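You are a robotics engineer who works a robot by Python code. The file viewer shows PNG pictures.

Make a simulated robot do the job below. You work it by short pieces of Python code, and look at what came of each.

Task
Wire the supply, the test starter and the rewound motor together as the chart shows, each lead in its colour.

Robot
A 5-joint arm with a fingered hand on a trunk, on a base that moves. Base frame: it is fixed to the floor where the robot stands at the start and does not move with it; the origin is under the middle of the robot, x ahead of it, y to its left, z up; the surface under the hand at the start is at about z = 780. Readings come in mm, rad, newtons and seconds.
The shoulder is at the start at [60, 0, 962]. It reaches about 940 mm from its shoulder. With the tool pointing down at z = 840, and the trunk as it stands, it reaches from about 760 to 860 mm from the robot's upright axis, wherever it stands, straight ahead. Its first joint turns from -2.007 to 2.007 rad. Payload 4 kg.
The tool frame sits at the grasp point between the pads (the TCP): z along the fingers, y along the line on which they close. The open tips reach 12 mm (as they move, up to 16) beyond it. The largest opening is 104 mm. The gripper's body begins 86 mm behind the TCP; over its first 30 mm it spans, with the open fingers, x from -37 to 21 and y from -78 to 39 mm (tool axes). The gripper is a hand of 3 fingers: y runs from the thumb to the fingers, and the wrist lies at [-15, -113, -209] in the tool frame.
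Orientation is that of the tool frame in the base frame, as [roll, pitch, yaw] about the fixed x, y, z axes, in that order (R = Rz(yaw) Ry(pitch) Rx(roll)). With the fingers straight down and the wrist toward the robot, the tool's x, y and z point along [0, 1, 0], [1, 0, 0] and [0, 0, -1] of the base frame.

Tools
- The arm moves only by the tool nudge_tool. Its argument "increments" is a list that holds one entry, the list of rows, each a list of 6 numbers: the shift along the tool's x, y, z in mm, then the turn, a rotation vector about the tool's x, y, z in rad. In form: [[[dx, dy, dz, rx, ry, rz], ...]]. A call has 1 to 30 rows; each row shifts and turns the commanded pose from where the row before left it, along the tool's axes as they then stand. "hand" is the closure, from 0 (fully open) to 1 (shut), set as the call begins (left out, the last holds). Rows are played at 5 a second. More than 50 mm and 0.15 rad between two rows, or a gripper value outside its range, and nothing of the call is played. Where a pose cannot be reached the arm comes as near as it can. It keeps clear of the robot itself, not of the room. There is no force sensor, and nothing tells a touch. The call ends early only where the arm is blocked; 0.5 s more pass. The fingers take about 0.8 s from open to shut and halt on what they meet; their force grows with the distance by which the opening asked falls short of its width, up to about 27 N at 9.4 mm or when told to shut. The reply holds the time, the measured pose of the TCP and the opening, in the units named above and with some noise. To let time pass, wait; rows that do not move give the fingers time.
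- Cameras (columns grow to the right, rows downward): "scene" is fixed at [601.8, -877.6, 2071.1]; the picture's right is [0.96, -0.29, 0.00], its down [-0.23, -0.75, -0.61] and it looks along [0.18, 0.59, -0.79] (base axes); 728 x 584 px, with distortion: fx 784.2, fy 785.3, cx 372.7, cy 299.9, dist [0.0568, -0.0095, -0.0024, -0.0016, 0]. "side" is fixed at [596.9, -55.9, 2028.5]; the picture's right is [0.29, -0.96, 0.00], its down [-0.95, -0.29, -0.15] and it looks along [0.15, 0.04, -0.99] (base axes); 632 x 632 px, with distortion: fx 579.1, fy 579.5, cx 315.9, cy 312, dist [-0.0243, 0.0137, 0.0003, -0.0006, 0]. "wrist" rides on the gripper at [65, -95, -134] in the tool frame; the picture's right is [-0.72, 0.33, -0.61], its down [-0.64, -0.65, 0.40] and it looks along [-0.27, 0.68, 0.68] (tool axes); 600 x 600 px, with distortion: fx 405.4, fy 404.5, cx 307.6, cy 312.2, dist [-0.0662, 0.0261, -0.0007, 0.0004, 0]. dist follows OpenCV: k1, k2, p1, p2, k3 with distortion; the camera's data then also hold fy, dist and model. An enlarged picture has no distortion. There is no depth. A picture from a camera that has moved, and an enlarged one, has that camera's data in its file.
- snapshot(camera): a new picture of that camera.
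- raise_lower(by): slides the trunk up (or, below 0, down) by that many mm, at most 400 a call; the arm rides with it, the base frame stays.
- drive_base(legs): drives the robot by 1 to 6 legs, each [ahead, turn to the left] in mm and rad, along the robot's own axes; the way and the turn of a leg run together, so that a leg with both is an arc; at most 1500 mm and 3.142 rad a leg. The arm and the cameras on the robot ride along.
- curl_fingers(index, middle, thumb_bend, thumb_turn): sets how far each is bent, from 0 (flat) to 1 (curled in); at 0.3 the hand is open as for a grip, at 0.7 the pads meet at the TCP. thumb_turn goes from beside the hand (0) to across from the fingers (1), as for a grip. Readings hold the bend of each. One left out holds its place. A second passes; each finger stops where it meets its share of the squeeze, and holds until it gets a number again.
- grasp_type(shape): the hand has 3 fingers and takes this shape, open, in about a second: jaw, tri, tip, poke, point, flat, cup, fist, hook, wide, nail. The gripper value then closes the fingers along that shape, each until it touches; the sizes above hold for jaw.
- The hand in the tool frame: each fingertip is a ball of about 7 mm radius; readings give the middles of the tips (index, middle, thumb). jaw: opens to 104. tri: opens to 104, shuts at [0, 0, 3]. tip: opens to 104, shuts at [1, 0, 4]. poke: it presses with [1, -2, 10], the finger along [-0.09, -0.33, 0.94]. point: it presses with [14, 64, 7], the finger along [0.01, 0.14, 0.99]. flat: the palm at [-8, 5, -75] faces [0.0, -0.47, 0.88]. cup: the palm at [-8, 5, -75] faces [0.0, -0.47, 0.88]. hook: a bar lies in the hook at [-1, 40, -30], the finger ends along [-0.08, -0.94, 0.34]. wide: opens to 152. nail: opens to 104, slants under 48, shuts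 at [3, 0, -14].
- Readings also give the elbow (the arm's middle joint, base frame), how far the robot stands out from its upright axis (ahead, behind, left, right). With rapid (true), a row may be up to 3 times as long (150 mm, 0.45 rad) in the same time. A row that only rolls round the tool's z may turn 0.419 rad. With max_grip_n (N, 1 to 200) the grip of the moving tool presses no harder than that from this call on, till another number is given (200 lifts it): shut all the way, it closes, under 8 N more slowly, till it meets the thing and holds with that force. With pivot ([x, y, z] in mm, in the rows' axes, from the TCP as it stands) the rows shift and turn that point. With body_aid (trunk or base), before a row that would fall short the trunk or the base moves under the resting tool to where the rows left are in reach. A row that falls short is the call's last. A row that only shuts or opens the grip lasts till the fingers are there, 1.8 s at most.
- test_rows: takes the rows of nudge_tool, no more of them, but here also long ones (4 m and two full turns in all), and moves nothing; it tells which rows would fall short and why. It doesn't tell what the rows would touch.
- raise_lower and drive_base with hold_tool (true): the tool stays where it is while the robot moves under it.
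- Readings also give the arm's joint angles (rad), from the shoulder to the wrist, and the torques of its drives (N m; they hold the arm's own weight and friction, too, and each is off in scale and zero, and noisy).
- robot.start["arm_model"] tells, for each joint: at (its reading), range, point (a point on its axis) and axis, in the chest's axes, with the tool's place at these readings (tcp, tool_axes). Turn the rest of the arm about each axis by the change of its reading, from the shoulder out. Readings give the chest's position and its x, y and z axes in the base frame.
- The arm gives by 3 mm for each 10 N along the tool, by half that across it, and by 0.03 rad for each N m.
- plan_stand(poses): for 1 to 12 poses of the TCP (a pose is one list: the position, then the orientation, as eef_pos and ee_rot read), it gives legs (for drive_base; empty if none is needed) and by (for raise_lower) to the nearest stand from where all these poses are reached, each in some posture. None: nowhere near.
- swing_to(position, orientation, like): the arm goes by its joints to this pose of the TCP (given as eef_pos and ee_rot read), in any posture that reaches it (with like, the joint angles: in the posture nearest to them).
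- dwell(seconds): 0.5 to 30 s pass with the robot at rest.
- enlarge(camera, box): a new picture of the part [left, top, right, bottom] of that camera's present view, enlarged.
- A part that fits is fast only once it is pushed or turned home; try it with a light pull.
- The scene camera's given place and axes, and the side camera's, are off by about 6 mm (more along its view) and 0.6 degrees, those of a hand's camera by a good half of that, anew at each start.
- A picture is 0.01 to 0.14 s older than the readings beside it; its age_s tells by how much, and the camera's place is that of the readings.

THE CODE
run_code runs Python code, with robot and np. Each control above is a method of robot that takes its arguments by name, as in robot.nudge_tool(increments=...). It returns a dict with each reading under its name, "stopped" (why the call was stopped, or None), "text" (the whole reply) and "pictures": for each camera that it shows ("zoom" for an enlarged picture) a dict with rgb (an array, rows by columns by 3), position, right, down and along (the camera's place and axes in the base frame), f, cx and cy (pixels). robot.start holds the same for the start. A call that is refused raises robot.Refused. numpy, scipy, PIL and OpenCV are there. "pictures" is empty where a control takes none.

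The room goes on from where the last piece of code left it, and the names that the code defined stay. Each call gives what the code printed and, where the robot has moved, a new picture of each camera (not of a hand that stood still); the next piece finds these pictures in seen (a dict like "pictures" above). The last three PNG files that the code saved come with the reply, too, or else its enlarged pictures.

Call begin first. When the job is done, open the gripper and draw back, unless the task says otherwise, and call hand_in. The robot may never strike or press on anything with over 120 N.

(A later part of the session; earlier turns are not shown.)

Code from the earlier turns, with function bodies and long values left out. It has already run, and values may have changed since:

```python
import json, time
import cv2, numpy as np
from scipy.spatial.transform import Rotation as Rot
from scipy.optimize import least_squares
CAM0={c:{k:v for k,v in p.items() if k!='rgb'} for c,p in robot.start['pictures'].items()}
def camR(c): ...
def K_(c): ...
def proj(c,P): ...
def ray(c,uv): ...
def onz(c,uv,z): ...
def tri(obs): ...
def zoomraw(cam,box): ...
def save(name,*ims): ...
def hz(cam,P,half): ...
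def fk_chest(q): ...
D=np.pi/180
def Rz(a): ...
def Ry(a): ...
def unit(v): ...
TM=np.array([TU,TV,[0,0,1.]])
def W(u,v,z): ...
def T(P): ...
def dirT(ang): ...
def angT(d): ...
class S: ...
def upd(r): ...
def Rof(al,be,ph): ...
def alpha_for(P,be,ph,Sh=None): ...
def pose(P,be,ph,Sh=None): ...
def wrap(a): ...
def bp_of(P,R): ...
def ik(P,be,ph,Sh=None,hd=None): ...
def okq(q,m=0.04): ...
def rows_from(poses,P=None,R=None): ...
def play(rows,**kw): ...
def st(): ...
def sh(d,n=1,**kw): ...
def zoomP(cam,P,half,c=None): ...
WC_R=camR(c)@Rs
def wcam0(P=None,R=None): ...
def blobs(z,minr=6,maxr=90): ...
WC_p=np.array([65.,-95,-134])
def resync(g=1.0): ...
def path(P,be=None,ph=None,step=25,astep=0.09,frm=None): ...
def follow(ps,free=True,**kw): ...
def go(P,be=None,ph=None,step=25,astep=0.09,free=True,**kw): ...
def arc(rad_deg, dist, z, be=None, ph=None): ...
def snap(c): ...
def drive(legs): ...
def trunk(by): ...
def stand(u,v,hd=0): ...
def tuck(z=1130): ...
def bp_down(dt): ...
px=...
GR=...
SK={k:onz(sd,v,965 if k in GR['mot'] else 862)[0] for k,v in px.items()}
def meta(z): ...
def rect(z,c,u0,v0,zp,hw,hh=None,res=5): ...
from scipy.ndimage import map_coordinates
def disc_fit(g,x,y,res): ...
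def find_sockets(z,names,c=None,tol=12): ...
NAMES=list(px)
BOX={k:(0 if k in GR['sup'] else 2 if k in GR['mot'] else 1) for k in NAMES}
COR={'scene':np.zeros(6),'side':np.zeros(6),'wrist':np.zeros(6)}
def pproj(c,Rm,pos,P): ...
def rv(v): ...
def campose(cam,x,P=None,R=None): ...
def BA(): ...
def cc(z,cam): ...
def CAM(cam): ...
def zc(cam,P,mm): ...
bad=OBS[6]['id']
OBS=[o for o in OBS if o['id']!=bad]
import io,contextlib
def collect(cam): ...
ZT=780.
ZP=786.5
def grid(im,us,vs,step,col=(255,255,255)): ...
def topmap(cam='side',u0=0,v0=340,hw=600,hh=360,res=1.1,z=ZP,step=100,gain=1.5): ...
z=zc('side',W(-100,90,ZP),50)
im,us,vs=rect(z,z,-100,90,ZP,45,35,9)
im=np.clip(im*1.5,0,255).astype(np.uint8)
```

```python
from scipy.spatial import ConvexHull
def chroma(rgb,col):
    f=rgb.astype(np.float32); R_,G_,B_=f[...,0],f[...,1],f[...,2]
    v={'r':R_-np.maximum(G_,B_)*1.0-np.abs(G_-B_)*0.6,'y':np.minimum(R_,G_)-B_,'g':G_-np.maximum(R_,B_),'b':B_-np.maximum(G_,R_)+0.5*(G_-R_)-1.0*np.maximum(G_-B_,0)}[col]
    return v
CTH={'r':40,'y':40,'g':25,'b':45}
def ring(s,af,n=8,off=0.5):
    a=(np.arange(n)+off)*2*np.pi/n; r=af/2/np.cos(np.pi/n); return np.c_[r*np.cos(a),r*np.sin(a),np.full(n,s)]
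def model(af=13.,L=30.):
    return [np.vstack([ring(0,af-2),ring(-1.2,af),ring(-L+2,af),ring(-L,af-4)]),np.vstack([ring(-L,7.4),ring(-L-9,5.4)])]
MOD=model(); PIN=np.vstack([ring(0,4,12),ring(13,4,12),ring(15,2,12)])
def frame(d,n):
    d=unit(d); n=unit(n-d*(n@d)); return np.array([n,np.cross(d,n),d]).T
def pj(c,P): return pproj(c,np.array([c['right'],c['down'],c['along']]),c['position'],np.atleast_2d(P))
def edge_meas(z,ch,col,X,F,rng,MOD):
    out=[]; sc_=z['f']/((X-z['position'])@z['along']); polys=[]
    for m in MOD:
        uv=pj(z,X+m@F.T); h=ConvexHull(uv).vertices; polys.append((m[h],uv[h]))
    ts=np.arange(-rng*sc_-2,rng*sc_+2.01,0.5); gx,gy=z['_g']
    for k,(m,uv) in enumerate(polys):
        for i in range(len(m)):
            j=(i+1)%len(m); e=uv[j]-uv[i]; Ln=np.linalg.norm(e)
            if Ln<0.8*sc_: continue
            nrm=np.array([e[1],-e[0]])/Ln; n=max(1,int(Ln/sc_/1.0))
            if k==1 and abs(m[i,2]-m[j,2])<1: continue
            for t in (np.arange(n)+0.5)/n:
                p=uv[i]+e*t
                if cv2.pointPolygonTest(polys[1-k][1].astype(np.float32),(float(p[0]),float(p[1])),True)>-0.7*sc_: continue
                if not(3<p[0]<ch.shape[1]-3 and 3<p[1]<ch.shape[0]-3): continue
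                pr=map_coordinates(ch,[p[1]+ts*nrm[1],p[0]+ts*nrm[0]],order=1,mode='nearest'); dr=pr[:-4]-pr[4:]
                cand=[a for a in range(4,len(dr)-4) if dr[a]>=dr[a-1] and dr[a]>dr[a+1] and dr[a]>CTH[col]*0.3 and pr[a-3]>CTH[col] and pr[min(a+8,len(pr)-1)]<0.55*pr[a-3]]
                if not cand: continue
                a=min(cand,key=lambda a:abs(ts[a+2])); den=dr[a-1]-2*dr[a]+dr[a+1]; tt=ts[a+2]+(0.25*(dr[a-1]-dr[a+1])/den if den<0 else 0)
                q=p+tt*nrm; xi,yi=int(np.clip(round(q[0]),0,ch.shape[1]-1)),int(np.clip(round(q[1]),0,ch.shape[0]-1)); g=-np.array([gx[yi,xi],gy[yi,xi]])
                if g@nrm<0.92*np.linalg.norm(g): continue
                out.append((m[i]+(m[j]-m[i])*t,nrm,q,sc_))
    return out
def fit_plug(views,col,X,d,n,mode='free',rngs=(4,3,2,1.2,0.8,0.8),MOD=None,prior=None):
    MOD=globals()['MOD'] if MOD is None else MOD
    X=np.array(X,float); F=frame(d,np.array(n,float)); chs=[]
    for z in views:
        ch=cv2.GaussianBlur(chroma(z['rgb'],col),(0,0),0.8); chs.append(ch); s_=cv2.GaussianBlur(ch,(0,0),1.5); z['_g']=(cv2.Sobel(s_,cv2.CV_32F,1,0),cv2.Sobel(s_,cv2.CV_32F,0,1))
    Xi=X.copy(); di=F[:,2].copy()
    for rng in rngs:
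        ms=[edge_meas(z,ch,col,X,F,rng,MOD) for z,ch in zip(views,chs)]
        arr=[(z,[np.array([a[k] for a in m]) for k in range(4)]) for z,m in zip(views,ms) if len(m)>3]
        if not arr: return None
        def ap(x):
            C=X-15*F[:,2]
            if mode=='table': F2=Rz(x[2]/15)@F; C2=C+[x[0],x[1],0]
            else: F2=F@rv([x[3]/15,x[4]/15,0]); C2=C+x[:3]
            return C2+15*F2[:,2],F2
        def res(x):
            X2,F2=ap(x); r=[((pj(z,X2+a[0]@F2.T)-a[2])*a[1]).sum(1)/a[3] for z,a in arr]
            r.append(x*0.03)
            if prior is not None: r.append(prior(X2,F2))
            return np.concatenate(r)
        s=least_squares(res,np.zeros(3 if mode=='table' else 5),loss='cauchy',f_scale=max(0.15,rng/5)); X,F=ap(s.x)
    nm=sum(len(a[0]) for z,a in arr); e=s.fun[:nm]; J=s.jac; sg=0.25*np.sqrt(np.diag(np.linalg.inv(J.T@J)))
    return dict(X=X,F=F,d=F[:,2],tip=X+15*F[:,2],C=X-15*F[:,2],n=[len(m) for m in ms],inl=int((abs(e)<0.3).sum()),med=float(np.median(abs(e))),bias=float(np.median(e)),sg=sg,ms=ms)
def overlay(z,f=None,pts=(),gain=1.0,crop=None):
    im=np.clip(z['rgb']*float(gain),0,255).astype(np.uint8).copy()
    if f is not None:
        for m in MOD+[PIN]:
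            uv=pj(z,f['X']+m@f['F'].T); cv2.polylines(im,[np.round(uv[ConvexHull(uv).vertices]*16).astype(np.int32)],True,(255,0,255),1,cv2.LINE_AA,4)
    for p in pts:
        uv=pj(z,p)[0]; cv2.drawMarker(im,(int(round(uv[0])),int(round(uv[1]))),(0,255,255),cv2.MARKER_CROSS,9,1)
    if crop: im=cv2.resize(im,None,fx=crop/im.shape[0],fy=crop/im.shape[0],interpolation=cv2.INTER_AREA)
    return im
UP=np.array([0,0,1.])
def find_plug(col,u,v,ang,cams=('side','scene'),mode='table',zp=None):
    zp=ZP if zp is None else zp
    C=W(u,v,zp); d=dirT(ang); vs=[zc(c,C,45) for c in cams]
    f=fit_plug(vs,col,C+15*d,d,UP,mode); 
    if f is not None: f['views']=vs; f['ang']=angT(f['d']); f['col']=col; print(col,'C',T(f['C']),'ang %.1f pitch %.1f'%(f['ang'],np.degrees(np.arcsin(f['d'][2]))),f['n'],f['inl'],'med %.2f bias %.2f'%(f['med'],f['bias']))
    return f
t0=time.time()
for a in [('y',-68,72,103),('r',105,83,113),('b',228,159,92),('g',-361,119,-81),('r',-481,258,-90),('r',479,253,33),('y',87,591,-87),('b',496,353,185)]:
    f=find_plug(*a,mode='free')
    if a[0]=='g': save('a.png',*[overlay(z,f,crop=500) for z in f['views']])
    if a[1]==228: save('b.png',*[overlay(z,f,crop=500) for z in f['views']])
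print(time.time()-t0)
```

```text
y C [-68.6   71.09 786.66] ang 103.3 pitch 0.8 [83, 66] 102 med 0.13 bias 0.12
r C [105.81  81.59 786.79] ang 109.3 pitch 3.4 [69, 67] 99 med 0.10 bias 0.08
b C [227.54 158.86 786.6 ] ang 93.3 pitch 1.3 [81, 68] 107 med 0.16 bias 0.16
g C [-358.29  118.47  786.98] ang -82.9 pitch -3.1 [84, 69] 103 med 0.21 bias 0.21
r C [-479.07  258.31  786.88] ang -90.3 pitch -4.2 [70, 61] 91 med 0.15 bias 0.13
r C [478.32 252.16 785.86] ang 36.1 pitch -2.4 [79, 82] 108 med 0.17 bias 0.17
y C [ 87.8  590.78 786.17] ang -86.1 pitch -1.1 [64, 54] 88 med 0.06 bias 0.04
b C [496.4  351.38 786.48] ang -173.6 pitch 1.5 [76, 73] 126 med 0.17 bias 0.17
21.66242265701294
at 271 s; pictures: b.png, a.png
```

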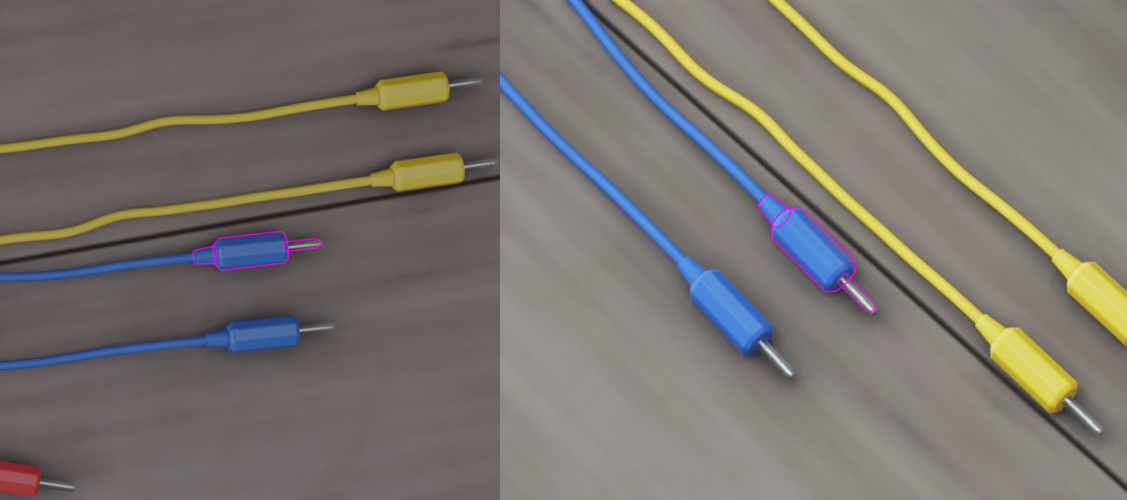

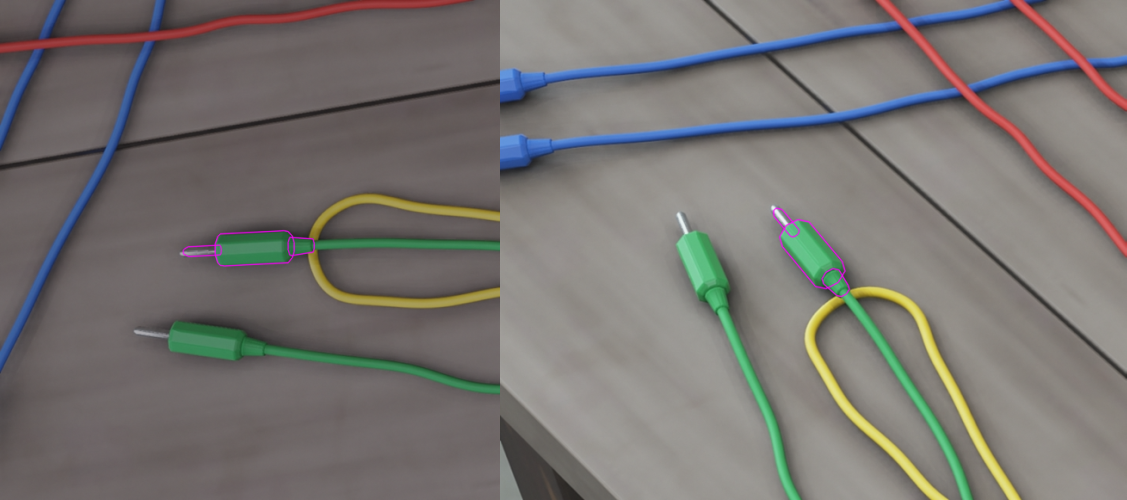

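```python
def fit_plug(views,col,X,d,n,mode='free',rngs=(4,3,2,1.5,1.2,1.0,0.8),MOD=None,prior=None):
    MOD=globals()['MOD'] if MOD is None else MOD
    X=np.array(X,float); F=frame(d,np.array(n,float)); chs=[]
    for z in views:
        ch=cv2.GaussianBlur(chroma(z['rgb'],col),(0,0),0.8); chs.append(ch); s_=cv2.GaussianBlur(ch,(0,0),1.5); z['_g']=(cv2.Sobel(s_,cv2.CV_32F,1,0),cv2.Sobel(s_,cv2.CV_32F,0,1))
    npar=3 if mode=='table' else 5
    for it,rng in enumerate(rngs):
        ms=[edge_meas(z,ch,col,X,F,rng,MOD) for z,ch in zip(views,chs)]
        arr=[(z,[np.array([a[k] for a in m]) for k in range(4)]) for z,m in zip(views,ms) if len(m)>3]
        if not arr: return None
        def ap(x):
            C=X-15*F[:,2]
            if mode=='table': F2=Rz(x[2]/15)@F; C2=C+[x[0],x[1],0]
            else: F2=F@rv([x[3]/15,x[4]/15,0]); C2=C+x[:3]
            return C2+15*F2[:,2],F2
        def res(x):
            X2,F2=ap(x); r=[((pj(z,X2+a[0]@F2.T)-a[2])*a[1]).sum(1)/a[3]+x[npar+i] for i,(z,a) in enumerate(arr)]
            r.append(x[:npar]*0.03); r.append(x[npar:]*1.0)
            if prior is not None: r.append(prior(X2,F2))
            return np.concatenate(r)
        s=least_squares(res,np.zeros(npar+len(arr)),loss='soft_l1' if it<len(rngs)-2 else 'cauchy',f_scale=0.25); X,F=ap(s.x)
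    nm=sum(len(a[0]) for z,a in arr); e=s.fun[:nm]; J=s.jac; sg=0.25*np.sqrt(np.diag(np.linalg.inv(J.T@J)))
    return dict(X=X,F=F,d=F[:,2],tip=X+15*F[:,2],C=X-15*F[:,2],n=[len(m) for m in ms],inl=int((abs(e)<0.3).sum()),med=float(np.median(abs(e))),bias=float(s.x[npar]),dil=s.x[npar:],sg=sg,ms=ms)
tuck(); go(W(-290,130,1000),125*D,40*D); go(W(-330,130,850)); robot.dwell(seconds=0.5); upd(robot.dwell(seconds=0.5))
f=find_plug('g',-358.3,118.5,-81,cams=('wrist',),mode='free'); z=f['views'][0]
def show_edges(z,f,i=0):
    im=overlay(z,f)
    for a in f['ms'][i]: cv2.circle(im,(int(a[2][0]),int(a[2][1])),1,(255,255,255),-1)
    return im
save('a.png',z['rgb'],show_edges(z,f))
f2=find_plug('g',-358.3,118.5,-81,cams=('wrist',),mode='table')
for a in [('y',-68,72,103),('r',105,83,113),('b',228,159,92),('r',-481,258,-90),('r',479,253,33),('y',87,591,-87),('b',496,353,185)]:
    f=find_plug(*a,mode='free')
```

```text
g C [-357.82  116.65  789.93] ang -83.8 pitch 0.7 [75] 75 med 0.03 bias -0.41
g C [-358.96  118.39  786.5 ] ang -83.6 pitch 0.0 [77] 75 med 0.05 bias -0.26
y C [-68.33  71.17 787.13] ang 102.9 pitch -0.9 [84, 68] 146 med 0.07 bias -0.21
r C [105.73  81.91 786.52] ang 108.0 pitch -2.1 [85, 75] 157 med 0.05 bias -0.25
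b C [227.59 158.72 786.43] ang 93.5 pitch -0.7 [84, 76] 159 med 0.07 bias -0.24
r C [-479.28  258.62  786.69] ang -90.8 pitch -1.0 [85, 71] 156 med 0.05 bias -0.30
r C [478.38 252.1  786.34] ang 36.1 pitch 0.1 [82, 85] 167 med 0.04 bias -0.26
y C [ 87.82 590.29 786.37] ang -87.1 pitch 0.0 [87, 78] 165 med 0.05 bias -0.33
b C [496.45 351.38 786.26] ang -173.8 pitch -0.0 [78, 74] 152 med 0.03 bias -0.17
at 282 s; pictures: scene, wrist, side, a.png
```

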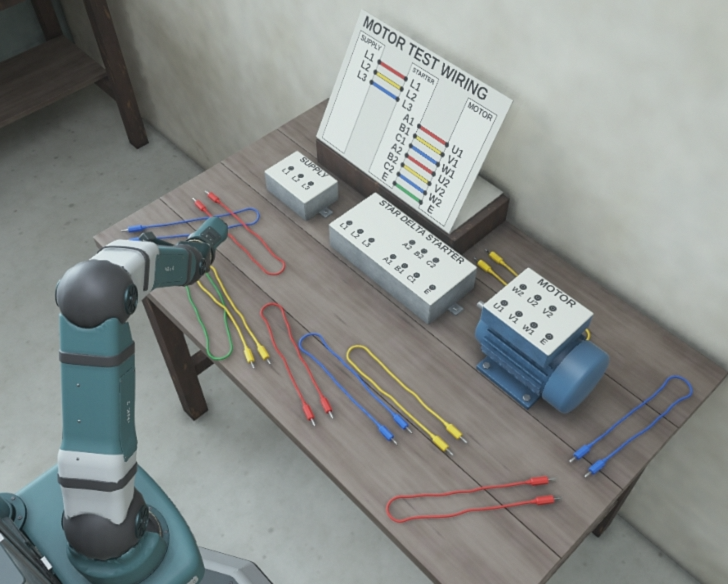

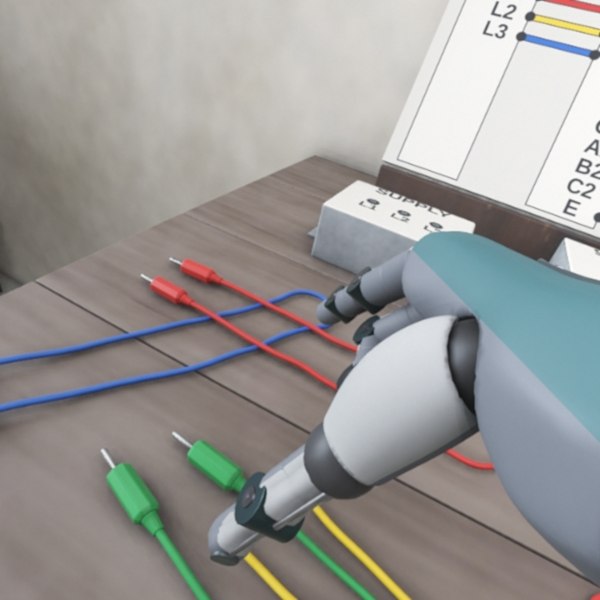

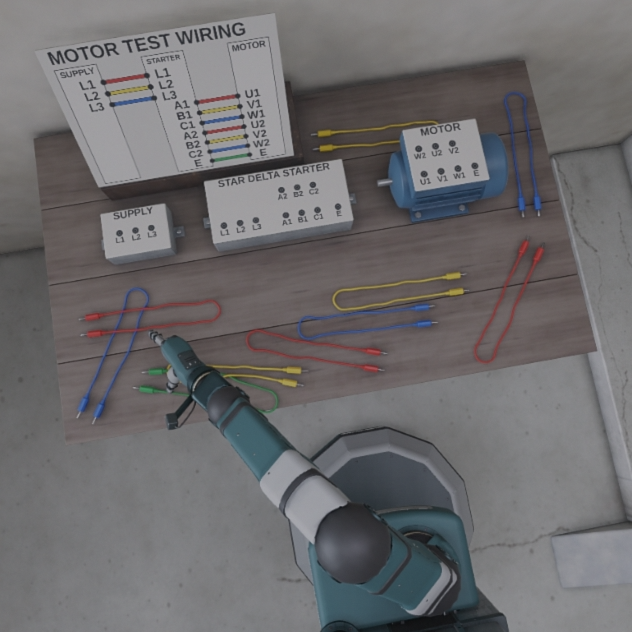

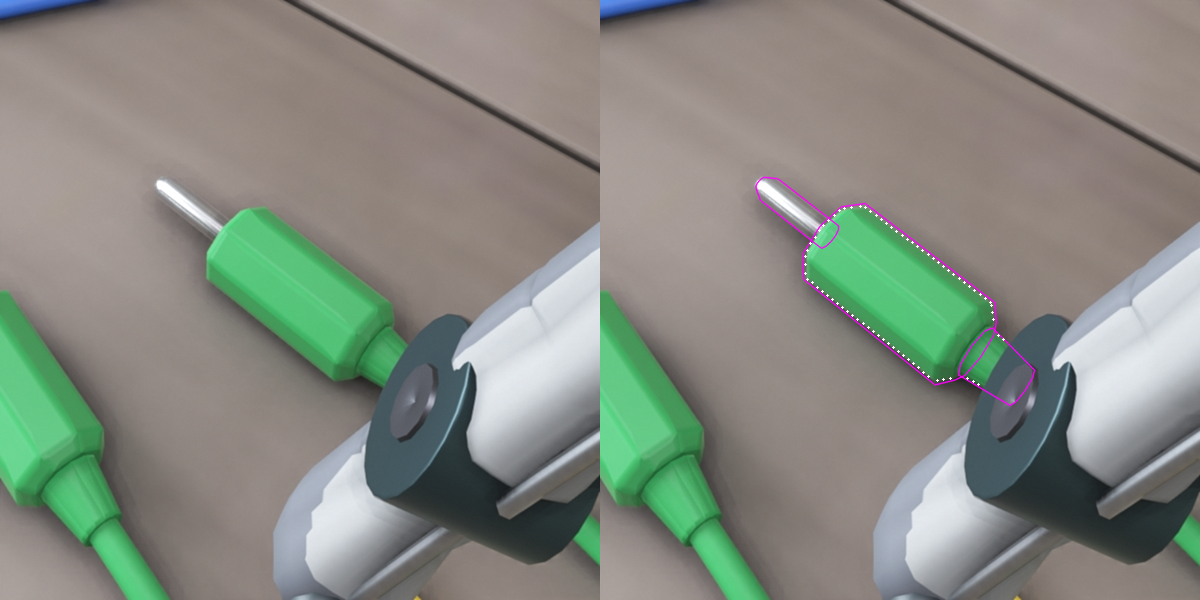

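```python
MOD=model(12.55,29.7)
go(S.Pc+[0,0,200]); go(W(-20,200,1150),90*D,90*D,hand=0.87); upd(robot.dwell(seconds=0.5)); st(); print(S.r['fingertips'])
def toolview(z,axes,origin,hw,hh,res=4):
    a=np.arange(-hw,hw,1/res); b=np.arange(hh,-hh,-1/res); A,B=np.meshgrid(a,b)
    Pt=np.array(origin)+A[...,None]*np.array(axes[0])+B[...,None]*np.array(axes[1]); uv=pj(z,S.P+Pt.reshape(-1,3)@S.R.T).astype(np.float32)
    im=cv2.remap(z['rgb'],uv[:,0].reshape(A.shape),uv[:,1].reshape(A.shape),cv2.INTER_LINEAR)
    return grid(np.clip(im*1.6,0,255).astype(np.uint8),a+np.array(origin)@axes[0],b+np.array(origin)@axes[1],20,(255,255,0))
z=zc('side',S.P+S.R@[0,-10,-50],100); a=toolview(z,([0,1,0],[0,0,1]),[0,-10,-50],75,75)
go(S.Pc,90*D,-90*D); upd(robot.dwell(seconds=0.5))
z=zc('side',S.P+S.R@[0,-10,-50],100); b=toolview(z,([0,1,0],[0,0,1]),[0,-10,-50],75,75)
save('a.png',a,b)
```

```text
TCP(uvz) [ -19.52  200.67 1149.9 ] radial -9.6 be 89.8 ph 90.2 w 11.3 q [-0.16 -0.1   2.28 -0.61  1.57] base [ 106.22 -396.84  964.4 ] hd -0.4 t 289.3
[[-0.2, 13.0, 3.8], [-9.0, -4.1, -46.8], [-0.3, -14.4, 3.3]]
at 298 s; pictures: scene, wrist, side, a.png
```

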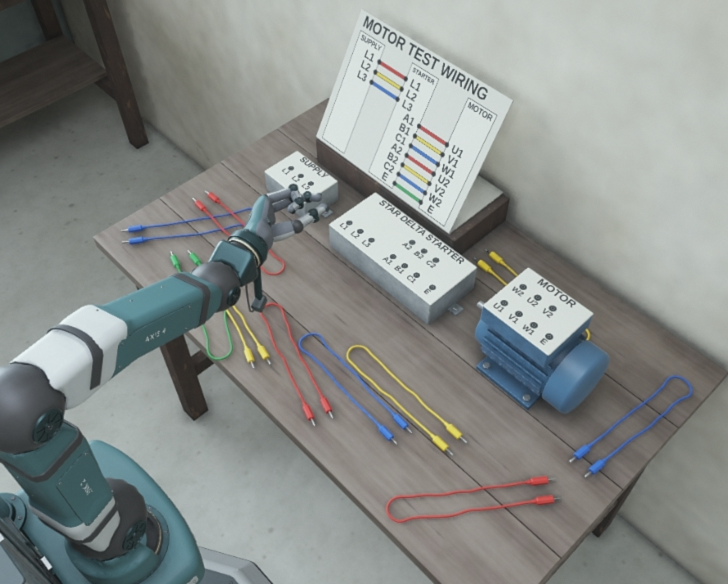

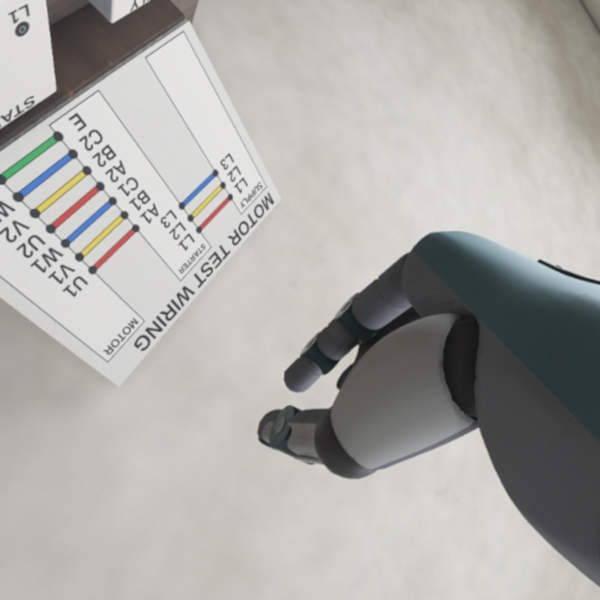

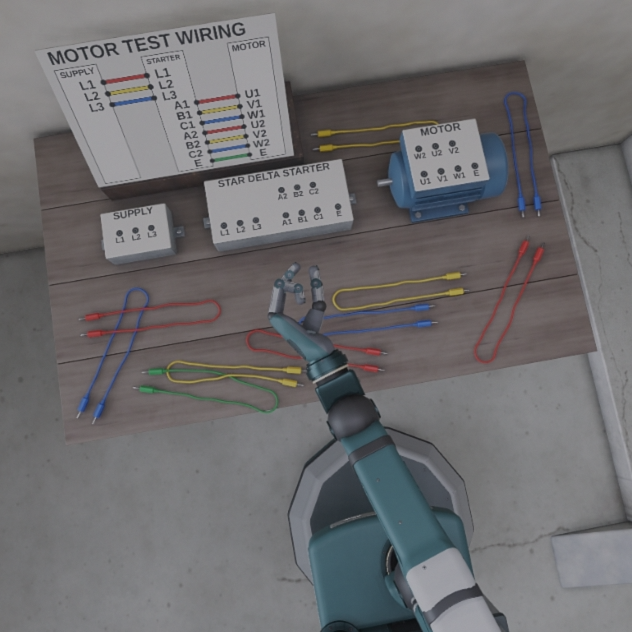

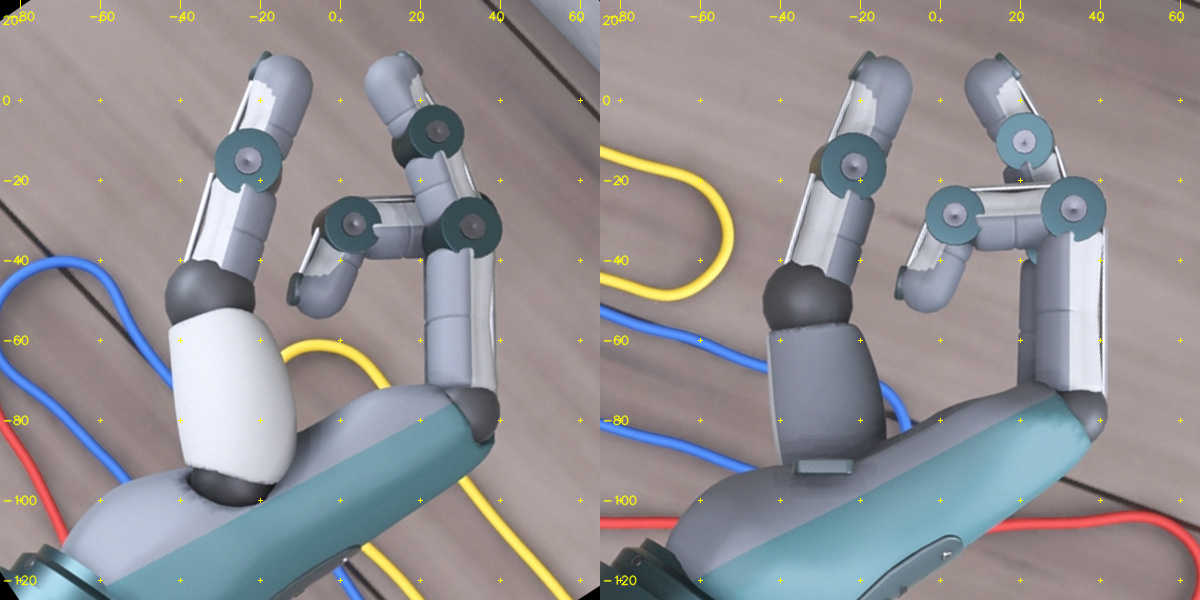

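```python
from scipy.optimize import brentq
TIPZ=np.array([0,0,3.5])
def pick_pose(G,d,Sh=None):
    def g(t):
        be,ph=bp_down([np.sin(t),0,np.cos(t)]); return pose(G,be,ph,Sh)[:,1]@d
    t=brentq(g,-70*D,70*D); be,ph=bp_down([np.sin(t),0,np.cos(t)]); R=pose(G,be,ph,Sh); P=G-R@TIPZ
    return P,be,ph,pose(P,be,ph,Sh).T@d
def settle(P,be=None,ph=None,n=2,tol=1.5,**kw):
    go(P,be,ph,**kw)
    for i in range(n):
        if np.linalg.norm(S.err)<tol: break
        resync(0.5); go(P,be,ph)
def above(f,k=3,h=30,hand=0.8,zsafe=None):
    G=f['C']-k*f['d']; G[2]=ZT+7.4; P,be,ph,pt=pick_pose(G,f['d'])
    print('pick theta %.1f'%np.degrees(np.arctan2(pt[2],abs(pt[0]))),'s',np.sign(pt[0]),'be %.1f ph %.1f'%(be/D,ph/D),'q',ik(P,be,ph))
    zs=max(S.Pc[2],P[2]+h) if zsafe is None else zsafe
    if S.Pc[2]<zs-1: go([S.Pc[0],S.Pc[1],zs])
    go([P[0],P[1],zs],be,ph,step=35,astep=0.12,hand=hand); settle(P+[0,0,h]); return P,be,ph,pt
tuck(); arc(-60,500,1130)
f=find_plug('b',226,123,92,mode='table')
tuck(); P,be,ph,pt=above(f,k=0,h=25)
st(); print(S.r['fingertips'])
g=find_plug('b',*T(f['C'])[:2],f['ang'],cams=('wrist',),mode='table')
z=zc('scene',f['C'],50)
save('a.png',overlay(g['views'][0],g),overlay(z,f,pts=[S.P+S.R@np.array(t) for t in S.r['fingertips']]))
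```

```text
b C [225.24 122.87 786.5 ] ang 93.6 pitch 0.0 [83, 74] 156 med 0.05 bias -0.00
pick theta 9.0 s -1.0 be 142.1 ph -14.7 q [ 0.27  0.29  0.    2.27  0.   -0.08 -0.26]
TCP(uvz) [224.03 123.84 815.7 ] radial 15.0 be 142.1 ph -14.8 w 19.6 q [ 0.27  0.24  2.25 -0.01 -0.26] base [ 106.22 -396.84  964.4 ] hd -0.4 t 313.8
[[-0.5, 17.4, 3.9], [-9.0, -4.1, -46.8], [0.2, -18.7, 2.8]]
b C [223.57 122.6  786.5 ] ang 93.5 pitch 0.0 [64] 64 med 0.02 bias -0.05
at 314 s; pictures: scene, wrist, side, a.png
```

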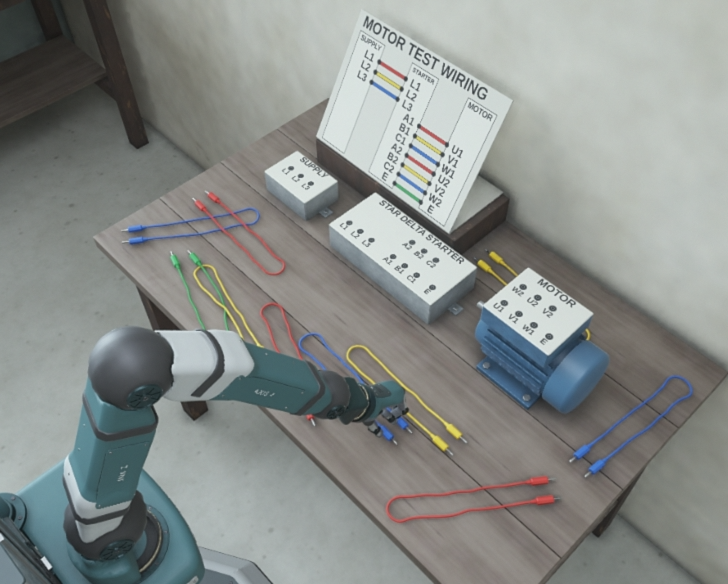

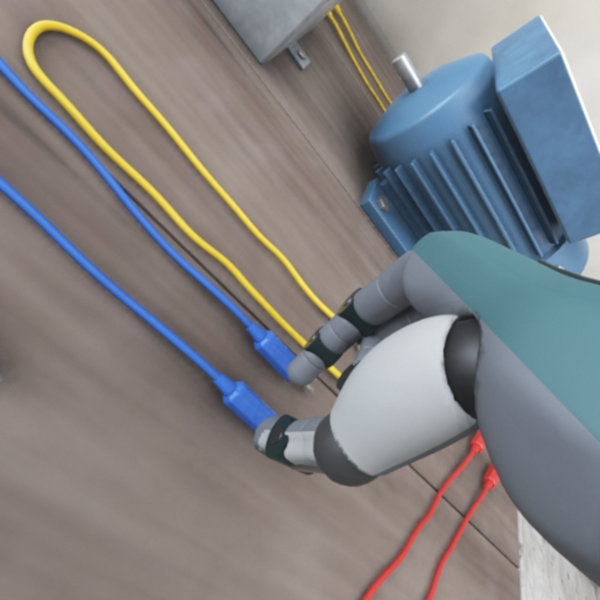

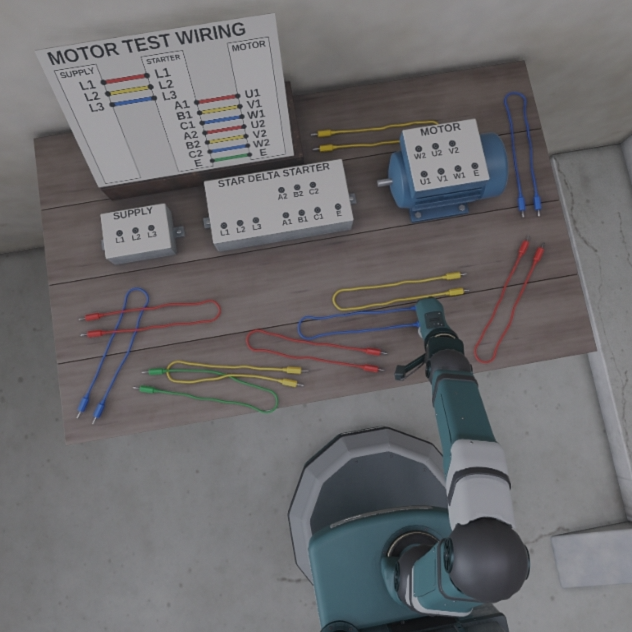

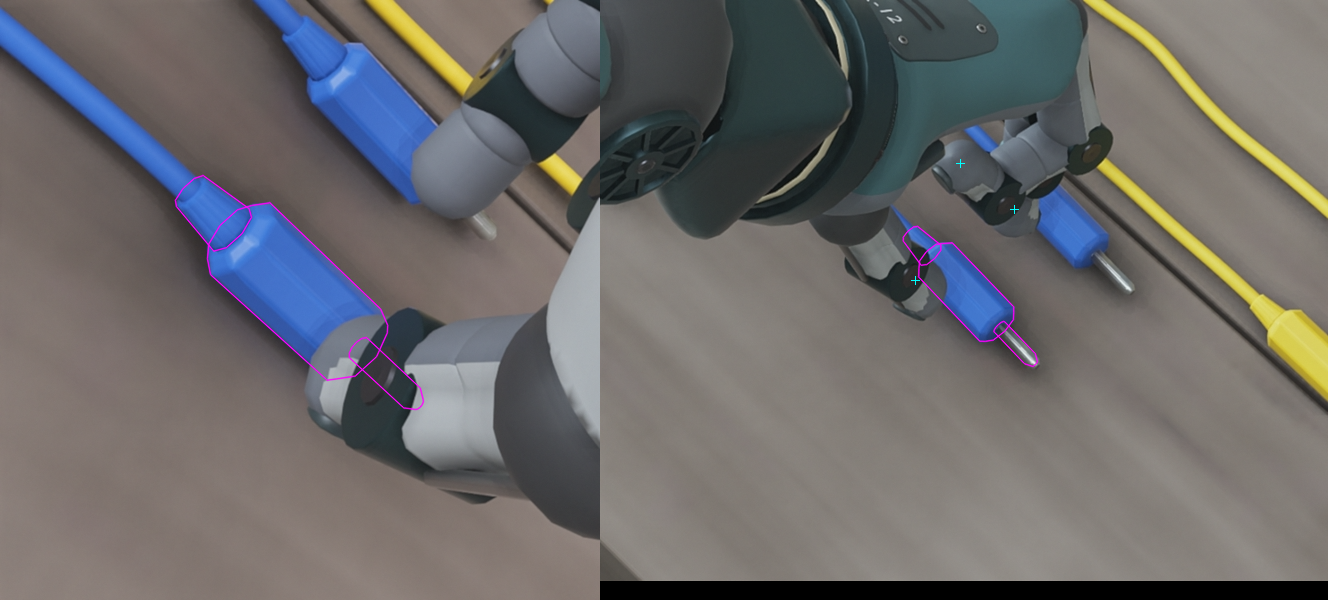

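```python
def balls(z,scale=1,r=7):
    im=z['rgb'].copy()
    for t in S.r['fingertips']:
        p=S.P+S.R@np.array(t); c_=pj(z,p)[0]; rad=z['f']*r/((p-z['position'])@z['along'])
        cv2.circle(im,tuple(np.round(c_*16).astype(int)),int(rad*16),(0,255,255),1,cv2.LINE_AA,4)
    return im
a=zc('wrist',S.P,25); b=zc('scene',S.P,30); im=balls(b); c_=pj(b,S.P)[0].astype(int)
save('a.png',balls(a),cv2.resize(im[c_[1]-130:c_[1]+70,c_[0]-100:c_[0]+100],None,fx=3,fy=3,interpolation=cv2.INTER_CUBIC))
```

```text
at 314 s; pictures: a.png
```

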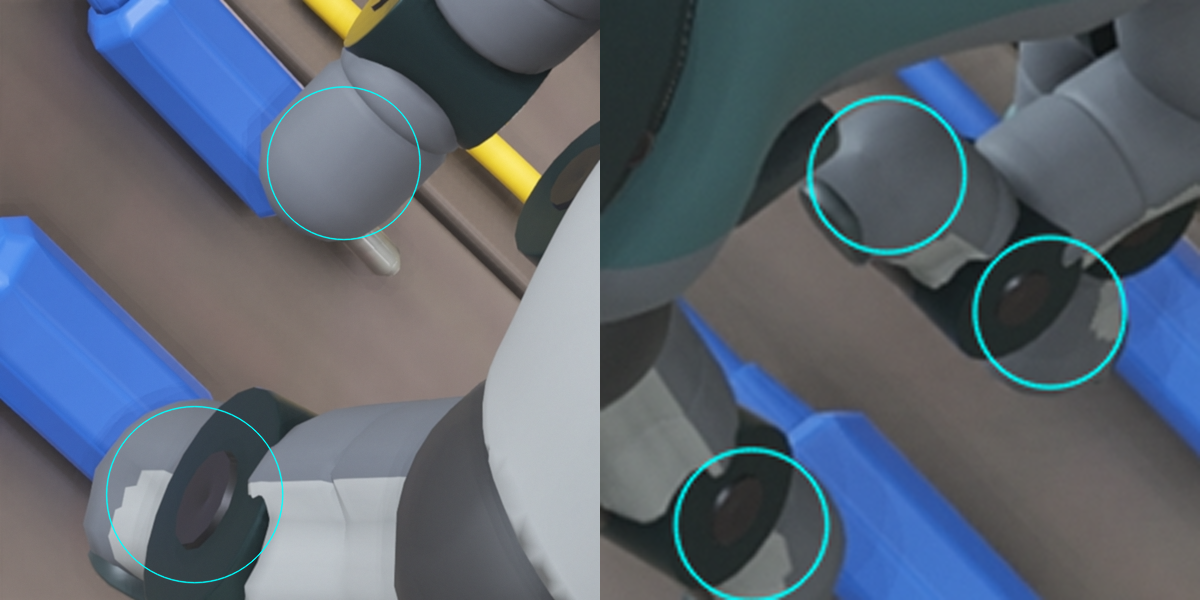

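```python
def tau(): return S.tau[[0,1,3,5]]
go(P+[0,0,8],step=8); print(S.err,tau()); go(P+[0,0,3],step=4); print(S.err,tau()); go(P,step=3,free=False); print(S.err,tau())
a=zc('wrist',S.P,40)
play([[0]*6]*3,hand=1.0); print(S.w,S.r['fingertips'],(S.P-S.Pc)@TM.T,tau())
b=zc('wrist',S.P,40)
go(P+[0,0,40],step=8); print(S.w,S.r['fingertips'],S.err,tau())
def held(col,ptool,k,cams=('wrist','scene'),show=None):
    d=S.R@ptool; C=S.P+S.R@TIPZ+k*d; vs=[zc(c,C,38) for c in cams]
    P_,R_=S.P.copy(),S.R.copy()
    def prior(X,F):
        c=R_.T@(X-(15+k)*F[:,2]-P_); return np.array([(c[1]+0.3)/1.0*0.25])
    f=fit_plug(vs,col,C+15*d,d,S.R[:,1],'free',prior=prior)
    if f is None: print('no fit'); return dict(views=vs)
    f['views']=vs; f['pt']=R_.T@f['d']; f['Xt']=R_.T@(f['X']-P_); f['tt']=R_.T@(f['tip']-P_); f['Ft']=R_.T@f['F']
    f['k']=(f['Xt']-TIPZ)@f['pt']-15; off=f['Xt']-TIPZ-(f['k']+15)*f['pt']
    print('held: theta %.1f pt'%np.degrees(np.arctan2(f['pt'][2],abs(f['pt'][0]))),f['pt'],'k %.1f'%f['k'],'off',off,'tip',T(f['tip']),f['n'],f['inl'],'dil',f['dil'],'sg',f['sg'][:5])
    return f
h=held('b',pt,0)
save('a.png',a,b); save('b.png',*[overlay(z,h) for z in h['views']])
```

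```text
[ 0.63  0.18 -1.06] [ -1.25 -12.56  -4.53  -0.79]
[0.86 0.4  1.64] [ -0.54 -12.5   -4.29  -0.64]
[ 0.77 -0.23  2.64] [ -0.25 -10.39  -2.83  -0.26]
7.3 [[1.4, 10.3, 4.6], [-9.4, -3.3, -48.9], [-0.4, -11.1, 2.4]] [0.68 0.27 2.54] [ -0.73 -10.59  -2.85  -0.29]
0.2 [[4.0, -9.9, -2.6], [-9.4, -3.3, -48.9], [-4.9, 5.8, -2.3]] [ 0.46  1.16 -0.96] [ -0.64 -11.73  -4.72  -0.67]
held: theta 7.2 pt [-0.99  0.11  0.12] k 3.6 off [-0.83 -0.68 -6.03] tip [259.04 124.96 833.66] [6, 0] 6 dil [-0.] sg [1.62 2.63 2.47 6.38 4.66]
at 319 s; pictures: scene, wrist, side, a.png, b.png
```

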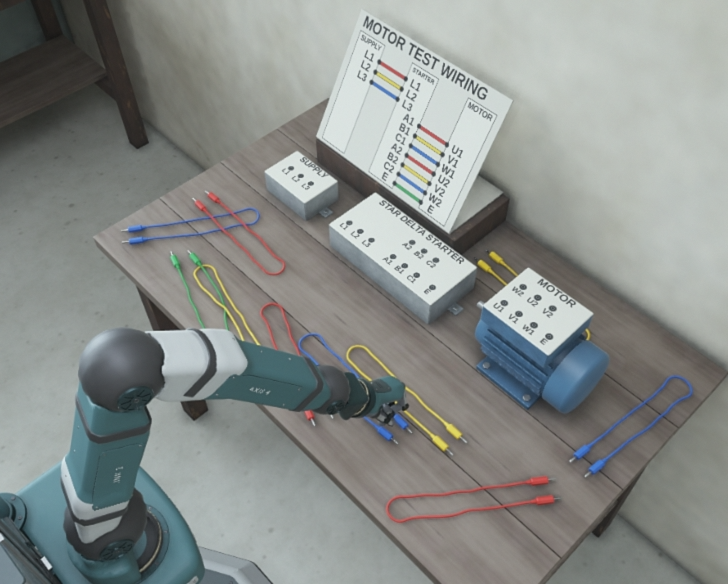

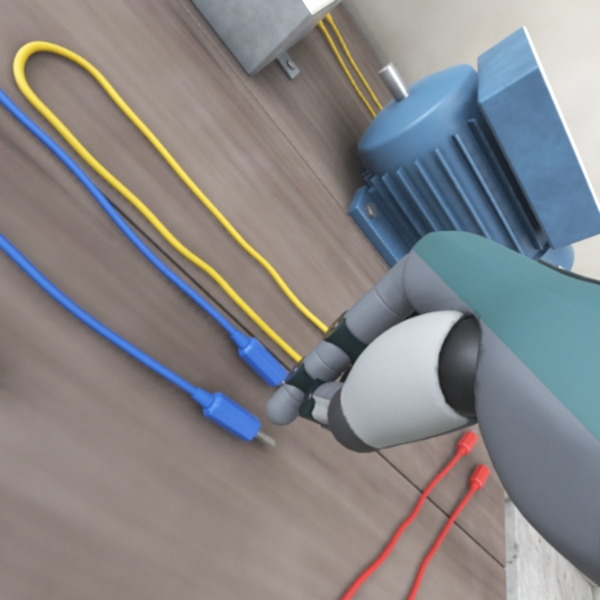

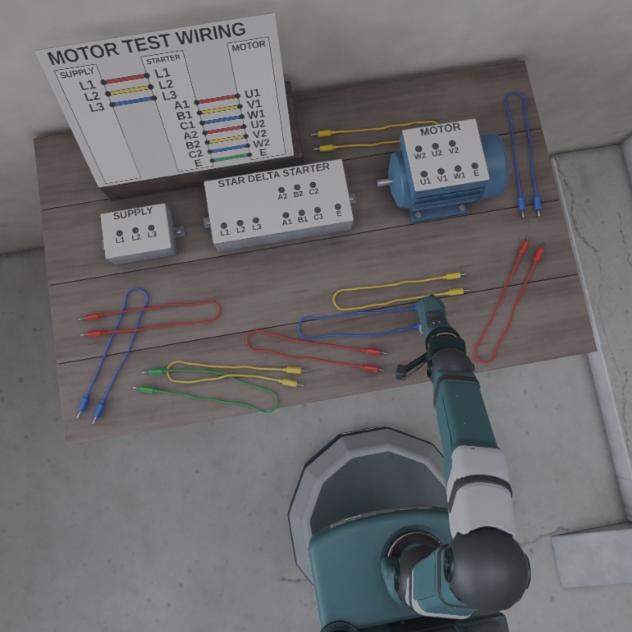

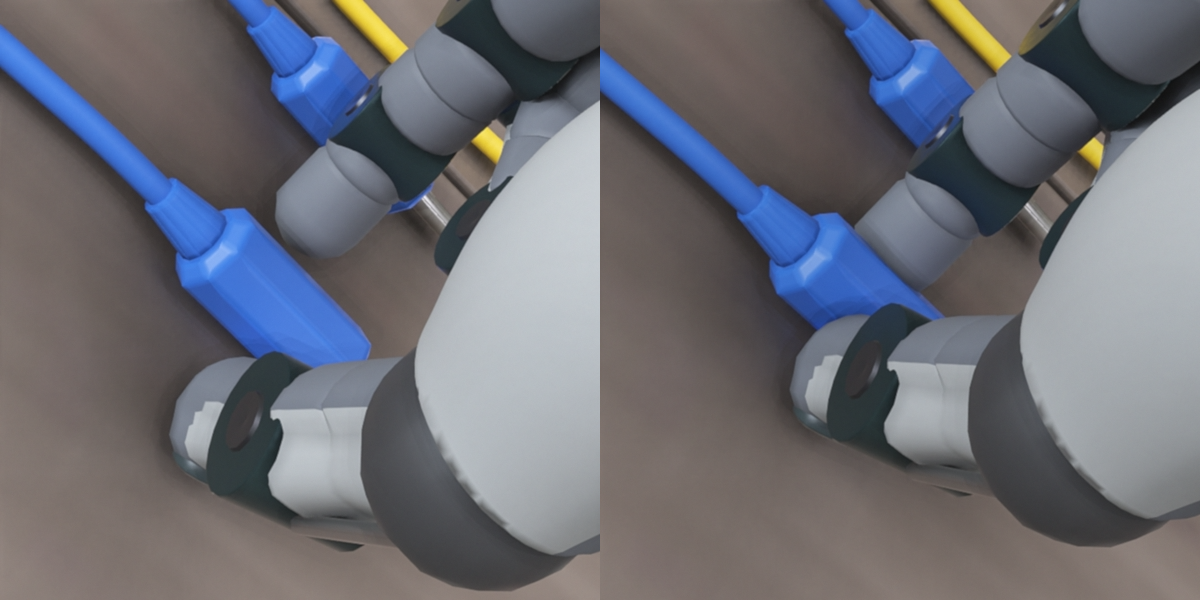

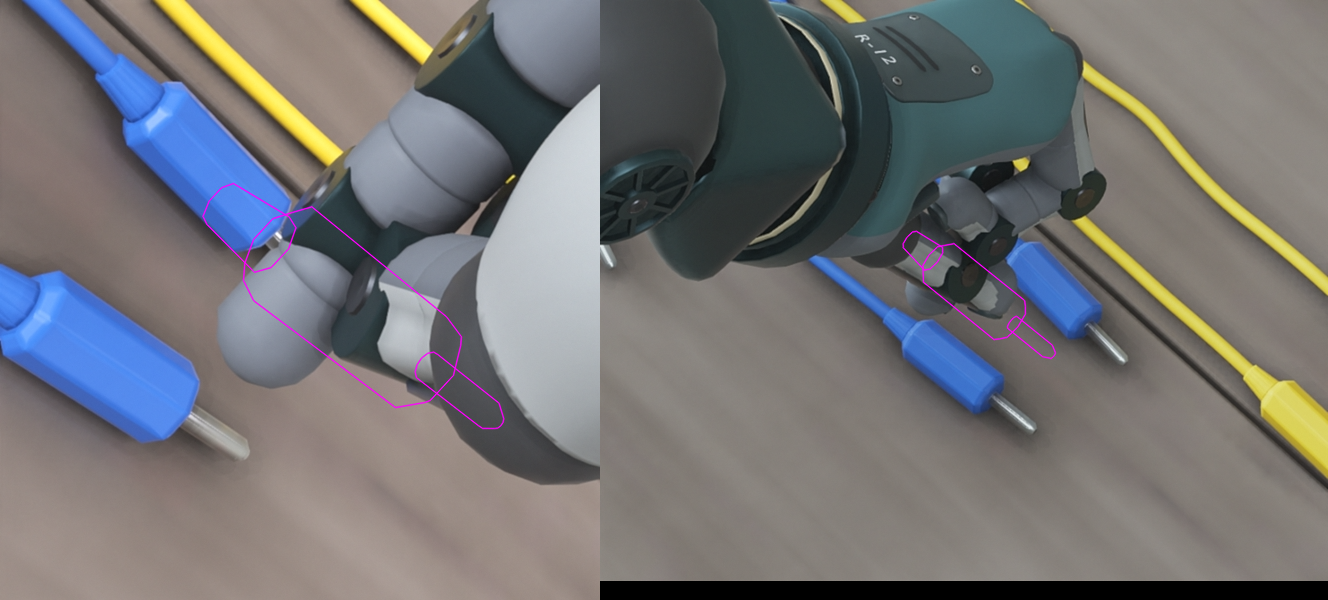

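```python
play([[0]*6]*3,hand=0.78); go(S.Pc+[0,0,40])
f=find_plug('b',220,122,100,cams=('wrist','scene'),mode='table')
P,be,ph,pt=above(f,k=0,h=20,hand=0.78)
def down(P,press=0.0):
    go(P+[0,0,8],step=8); go(P+[0,0,4],step=4); t0=tau().copy(); go(P-[0,0,press],step=2,free=False)
    r=np.hypot(*(S.P-S.S)[:2]); print('down err',(S.P-P)@TM.T,'Fz %.1f'%((tau()[1]-t0[1])/r*1000))
down(P)
ims=[zc('wrist',S.P,30)]
play([[0]*6]*3,hand=1.0,max_grip_n=8); print(S.w,S.r['fingertips'],(S.P-S.Pc)@TM.T,tau(),S.r['time_s'])
play([[0]*6]*3); print(S.w,S.r['fingertips'],(S.P-S.Pc)@TM.T,tau())
ims.append(zc('wrist',S.P,30)); h=held('b',pt,0)
go(P+[0,0,8],step=4); print(S.w,S.r['fingertips'],S.err,tau()); h=held('b',pt,0)
go(P+[0,0,30],step=8); print(S.w,S.r['fingertips'],S.err,tau()); h=held('b',pt,0)
save('a.png',*ims); save('b.png',*[overlay(z,h if 'X' in h else None) for z in h['views']])
```

```text
b C [224.82 120.87 786.5 ] ang 85.6 pitch 0.0 [85, 77] 152 med 0.14 bias -0.01
pick theta 14.9 s -1.0 be 140.5 ph -23.9 q [ 0.26  0.29  0.    2.29  0.   -0.13 -0.42]
down err [ 1.22 -1.88  2.12] Fz 2.1
6.9 [[0.9, 11.8, 4.3], [-8.4, -4.5, -48.6], [-0.2, -10.5, 3.0]] [-0.65  0.18  1.92] [ -0.67 -10.62  -1.69   0.05] 327.1
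7.7 [[1.4, 11.6, 3.4], [-8.4, -2.8, -56.5], [-0.2, -10.5, 3.0]] [-0.7  -0.13  1.72] [ -0.77 -10.48  -2.46   0.05]
held: theta 16.4 pt [-0.96  0.03  0.28] k -0.1 off [1.22 1.11 4.04] tip [253.58 125.06 784.19] [42, 43] 81 dil [-0.06  0.02] sg [0.13 0.18 0.29 0.34 0.19]
6.8 [[0.9, 12.4, 5.0], [-8.1, -3.5, -57.2], [-0.2, -10.5, 3.0]] [ 0.37 -0.45  0.82] [ -0.8  -12.5   -4.2   -0.68]
held: theta 15.9 pt [-0.96 -0.04  0.27] k -0.5 off [ 0.82 -0.02  2.88] tip [254.65 121.63 792.8 ] [47, 47] 93 dil [-0.06 -0.04] sg [0.1  0.11 0.16 0.25 0.15]
5.8 [[-0.3, 12.1, 4.8], [-8.2, -3.5, -55.0], [-0.2, -12.0, 3.4]] [-0.7  -1.47 -0.48] [ -0.66 -12.22  -4.6   -0.68]
held: theta 14.6 pt [-0.97 -0.02  0.25] k -0.3 off [1.77 2.83 7.04] tip [253.64 123.85 809.89] [36, 48] 76 dil [ 0.03 -0.02] sg [0.12 0.16 0.25 0.44 0.22]
at 330 s; pictures: scene, wrist, side, a.png, b.png
```

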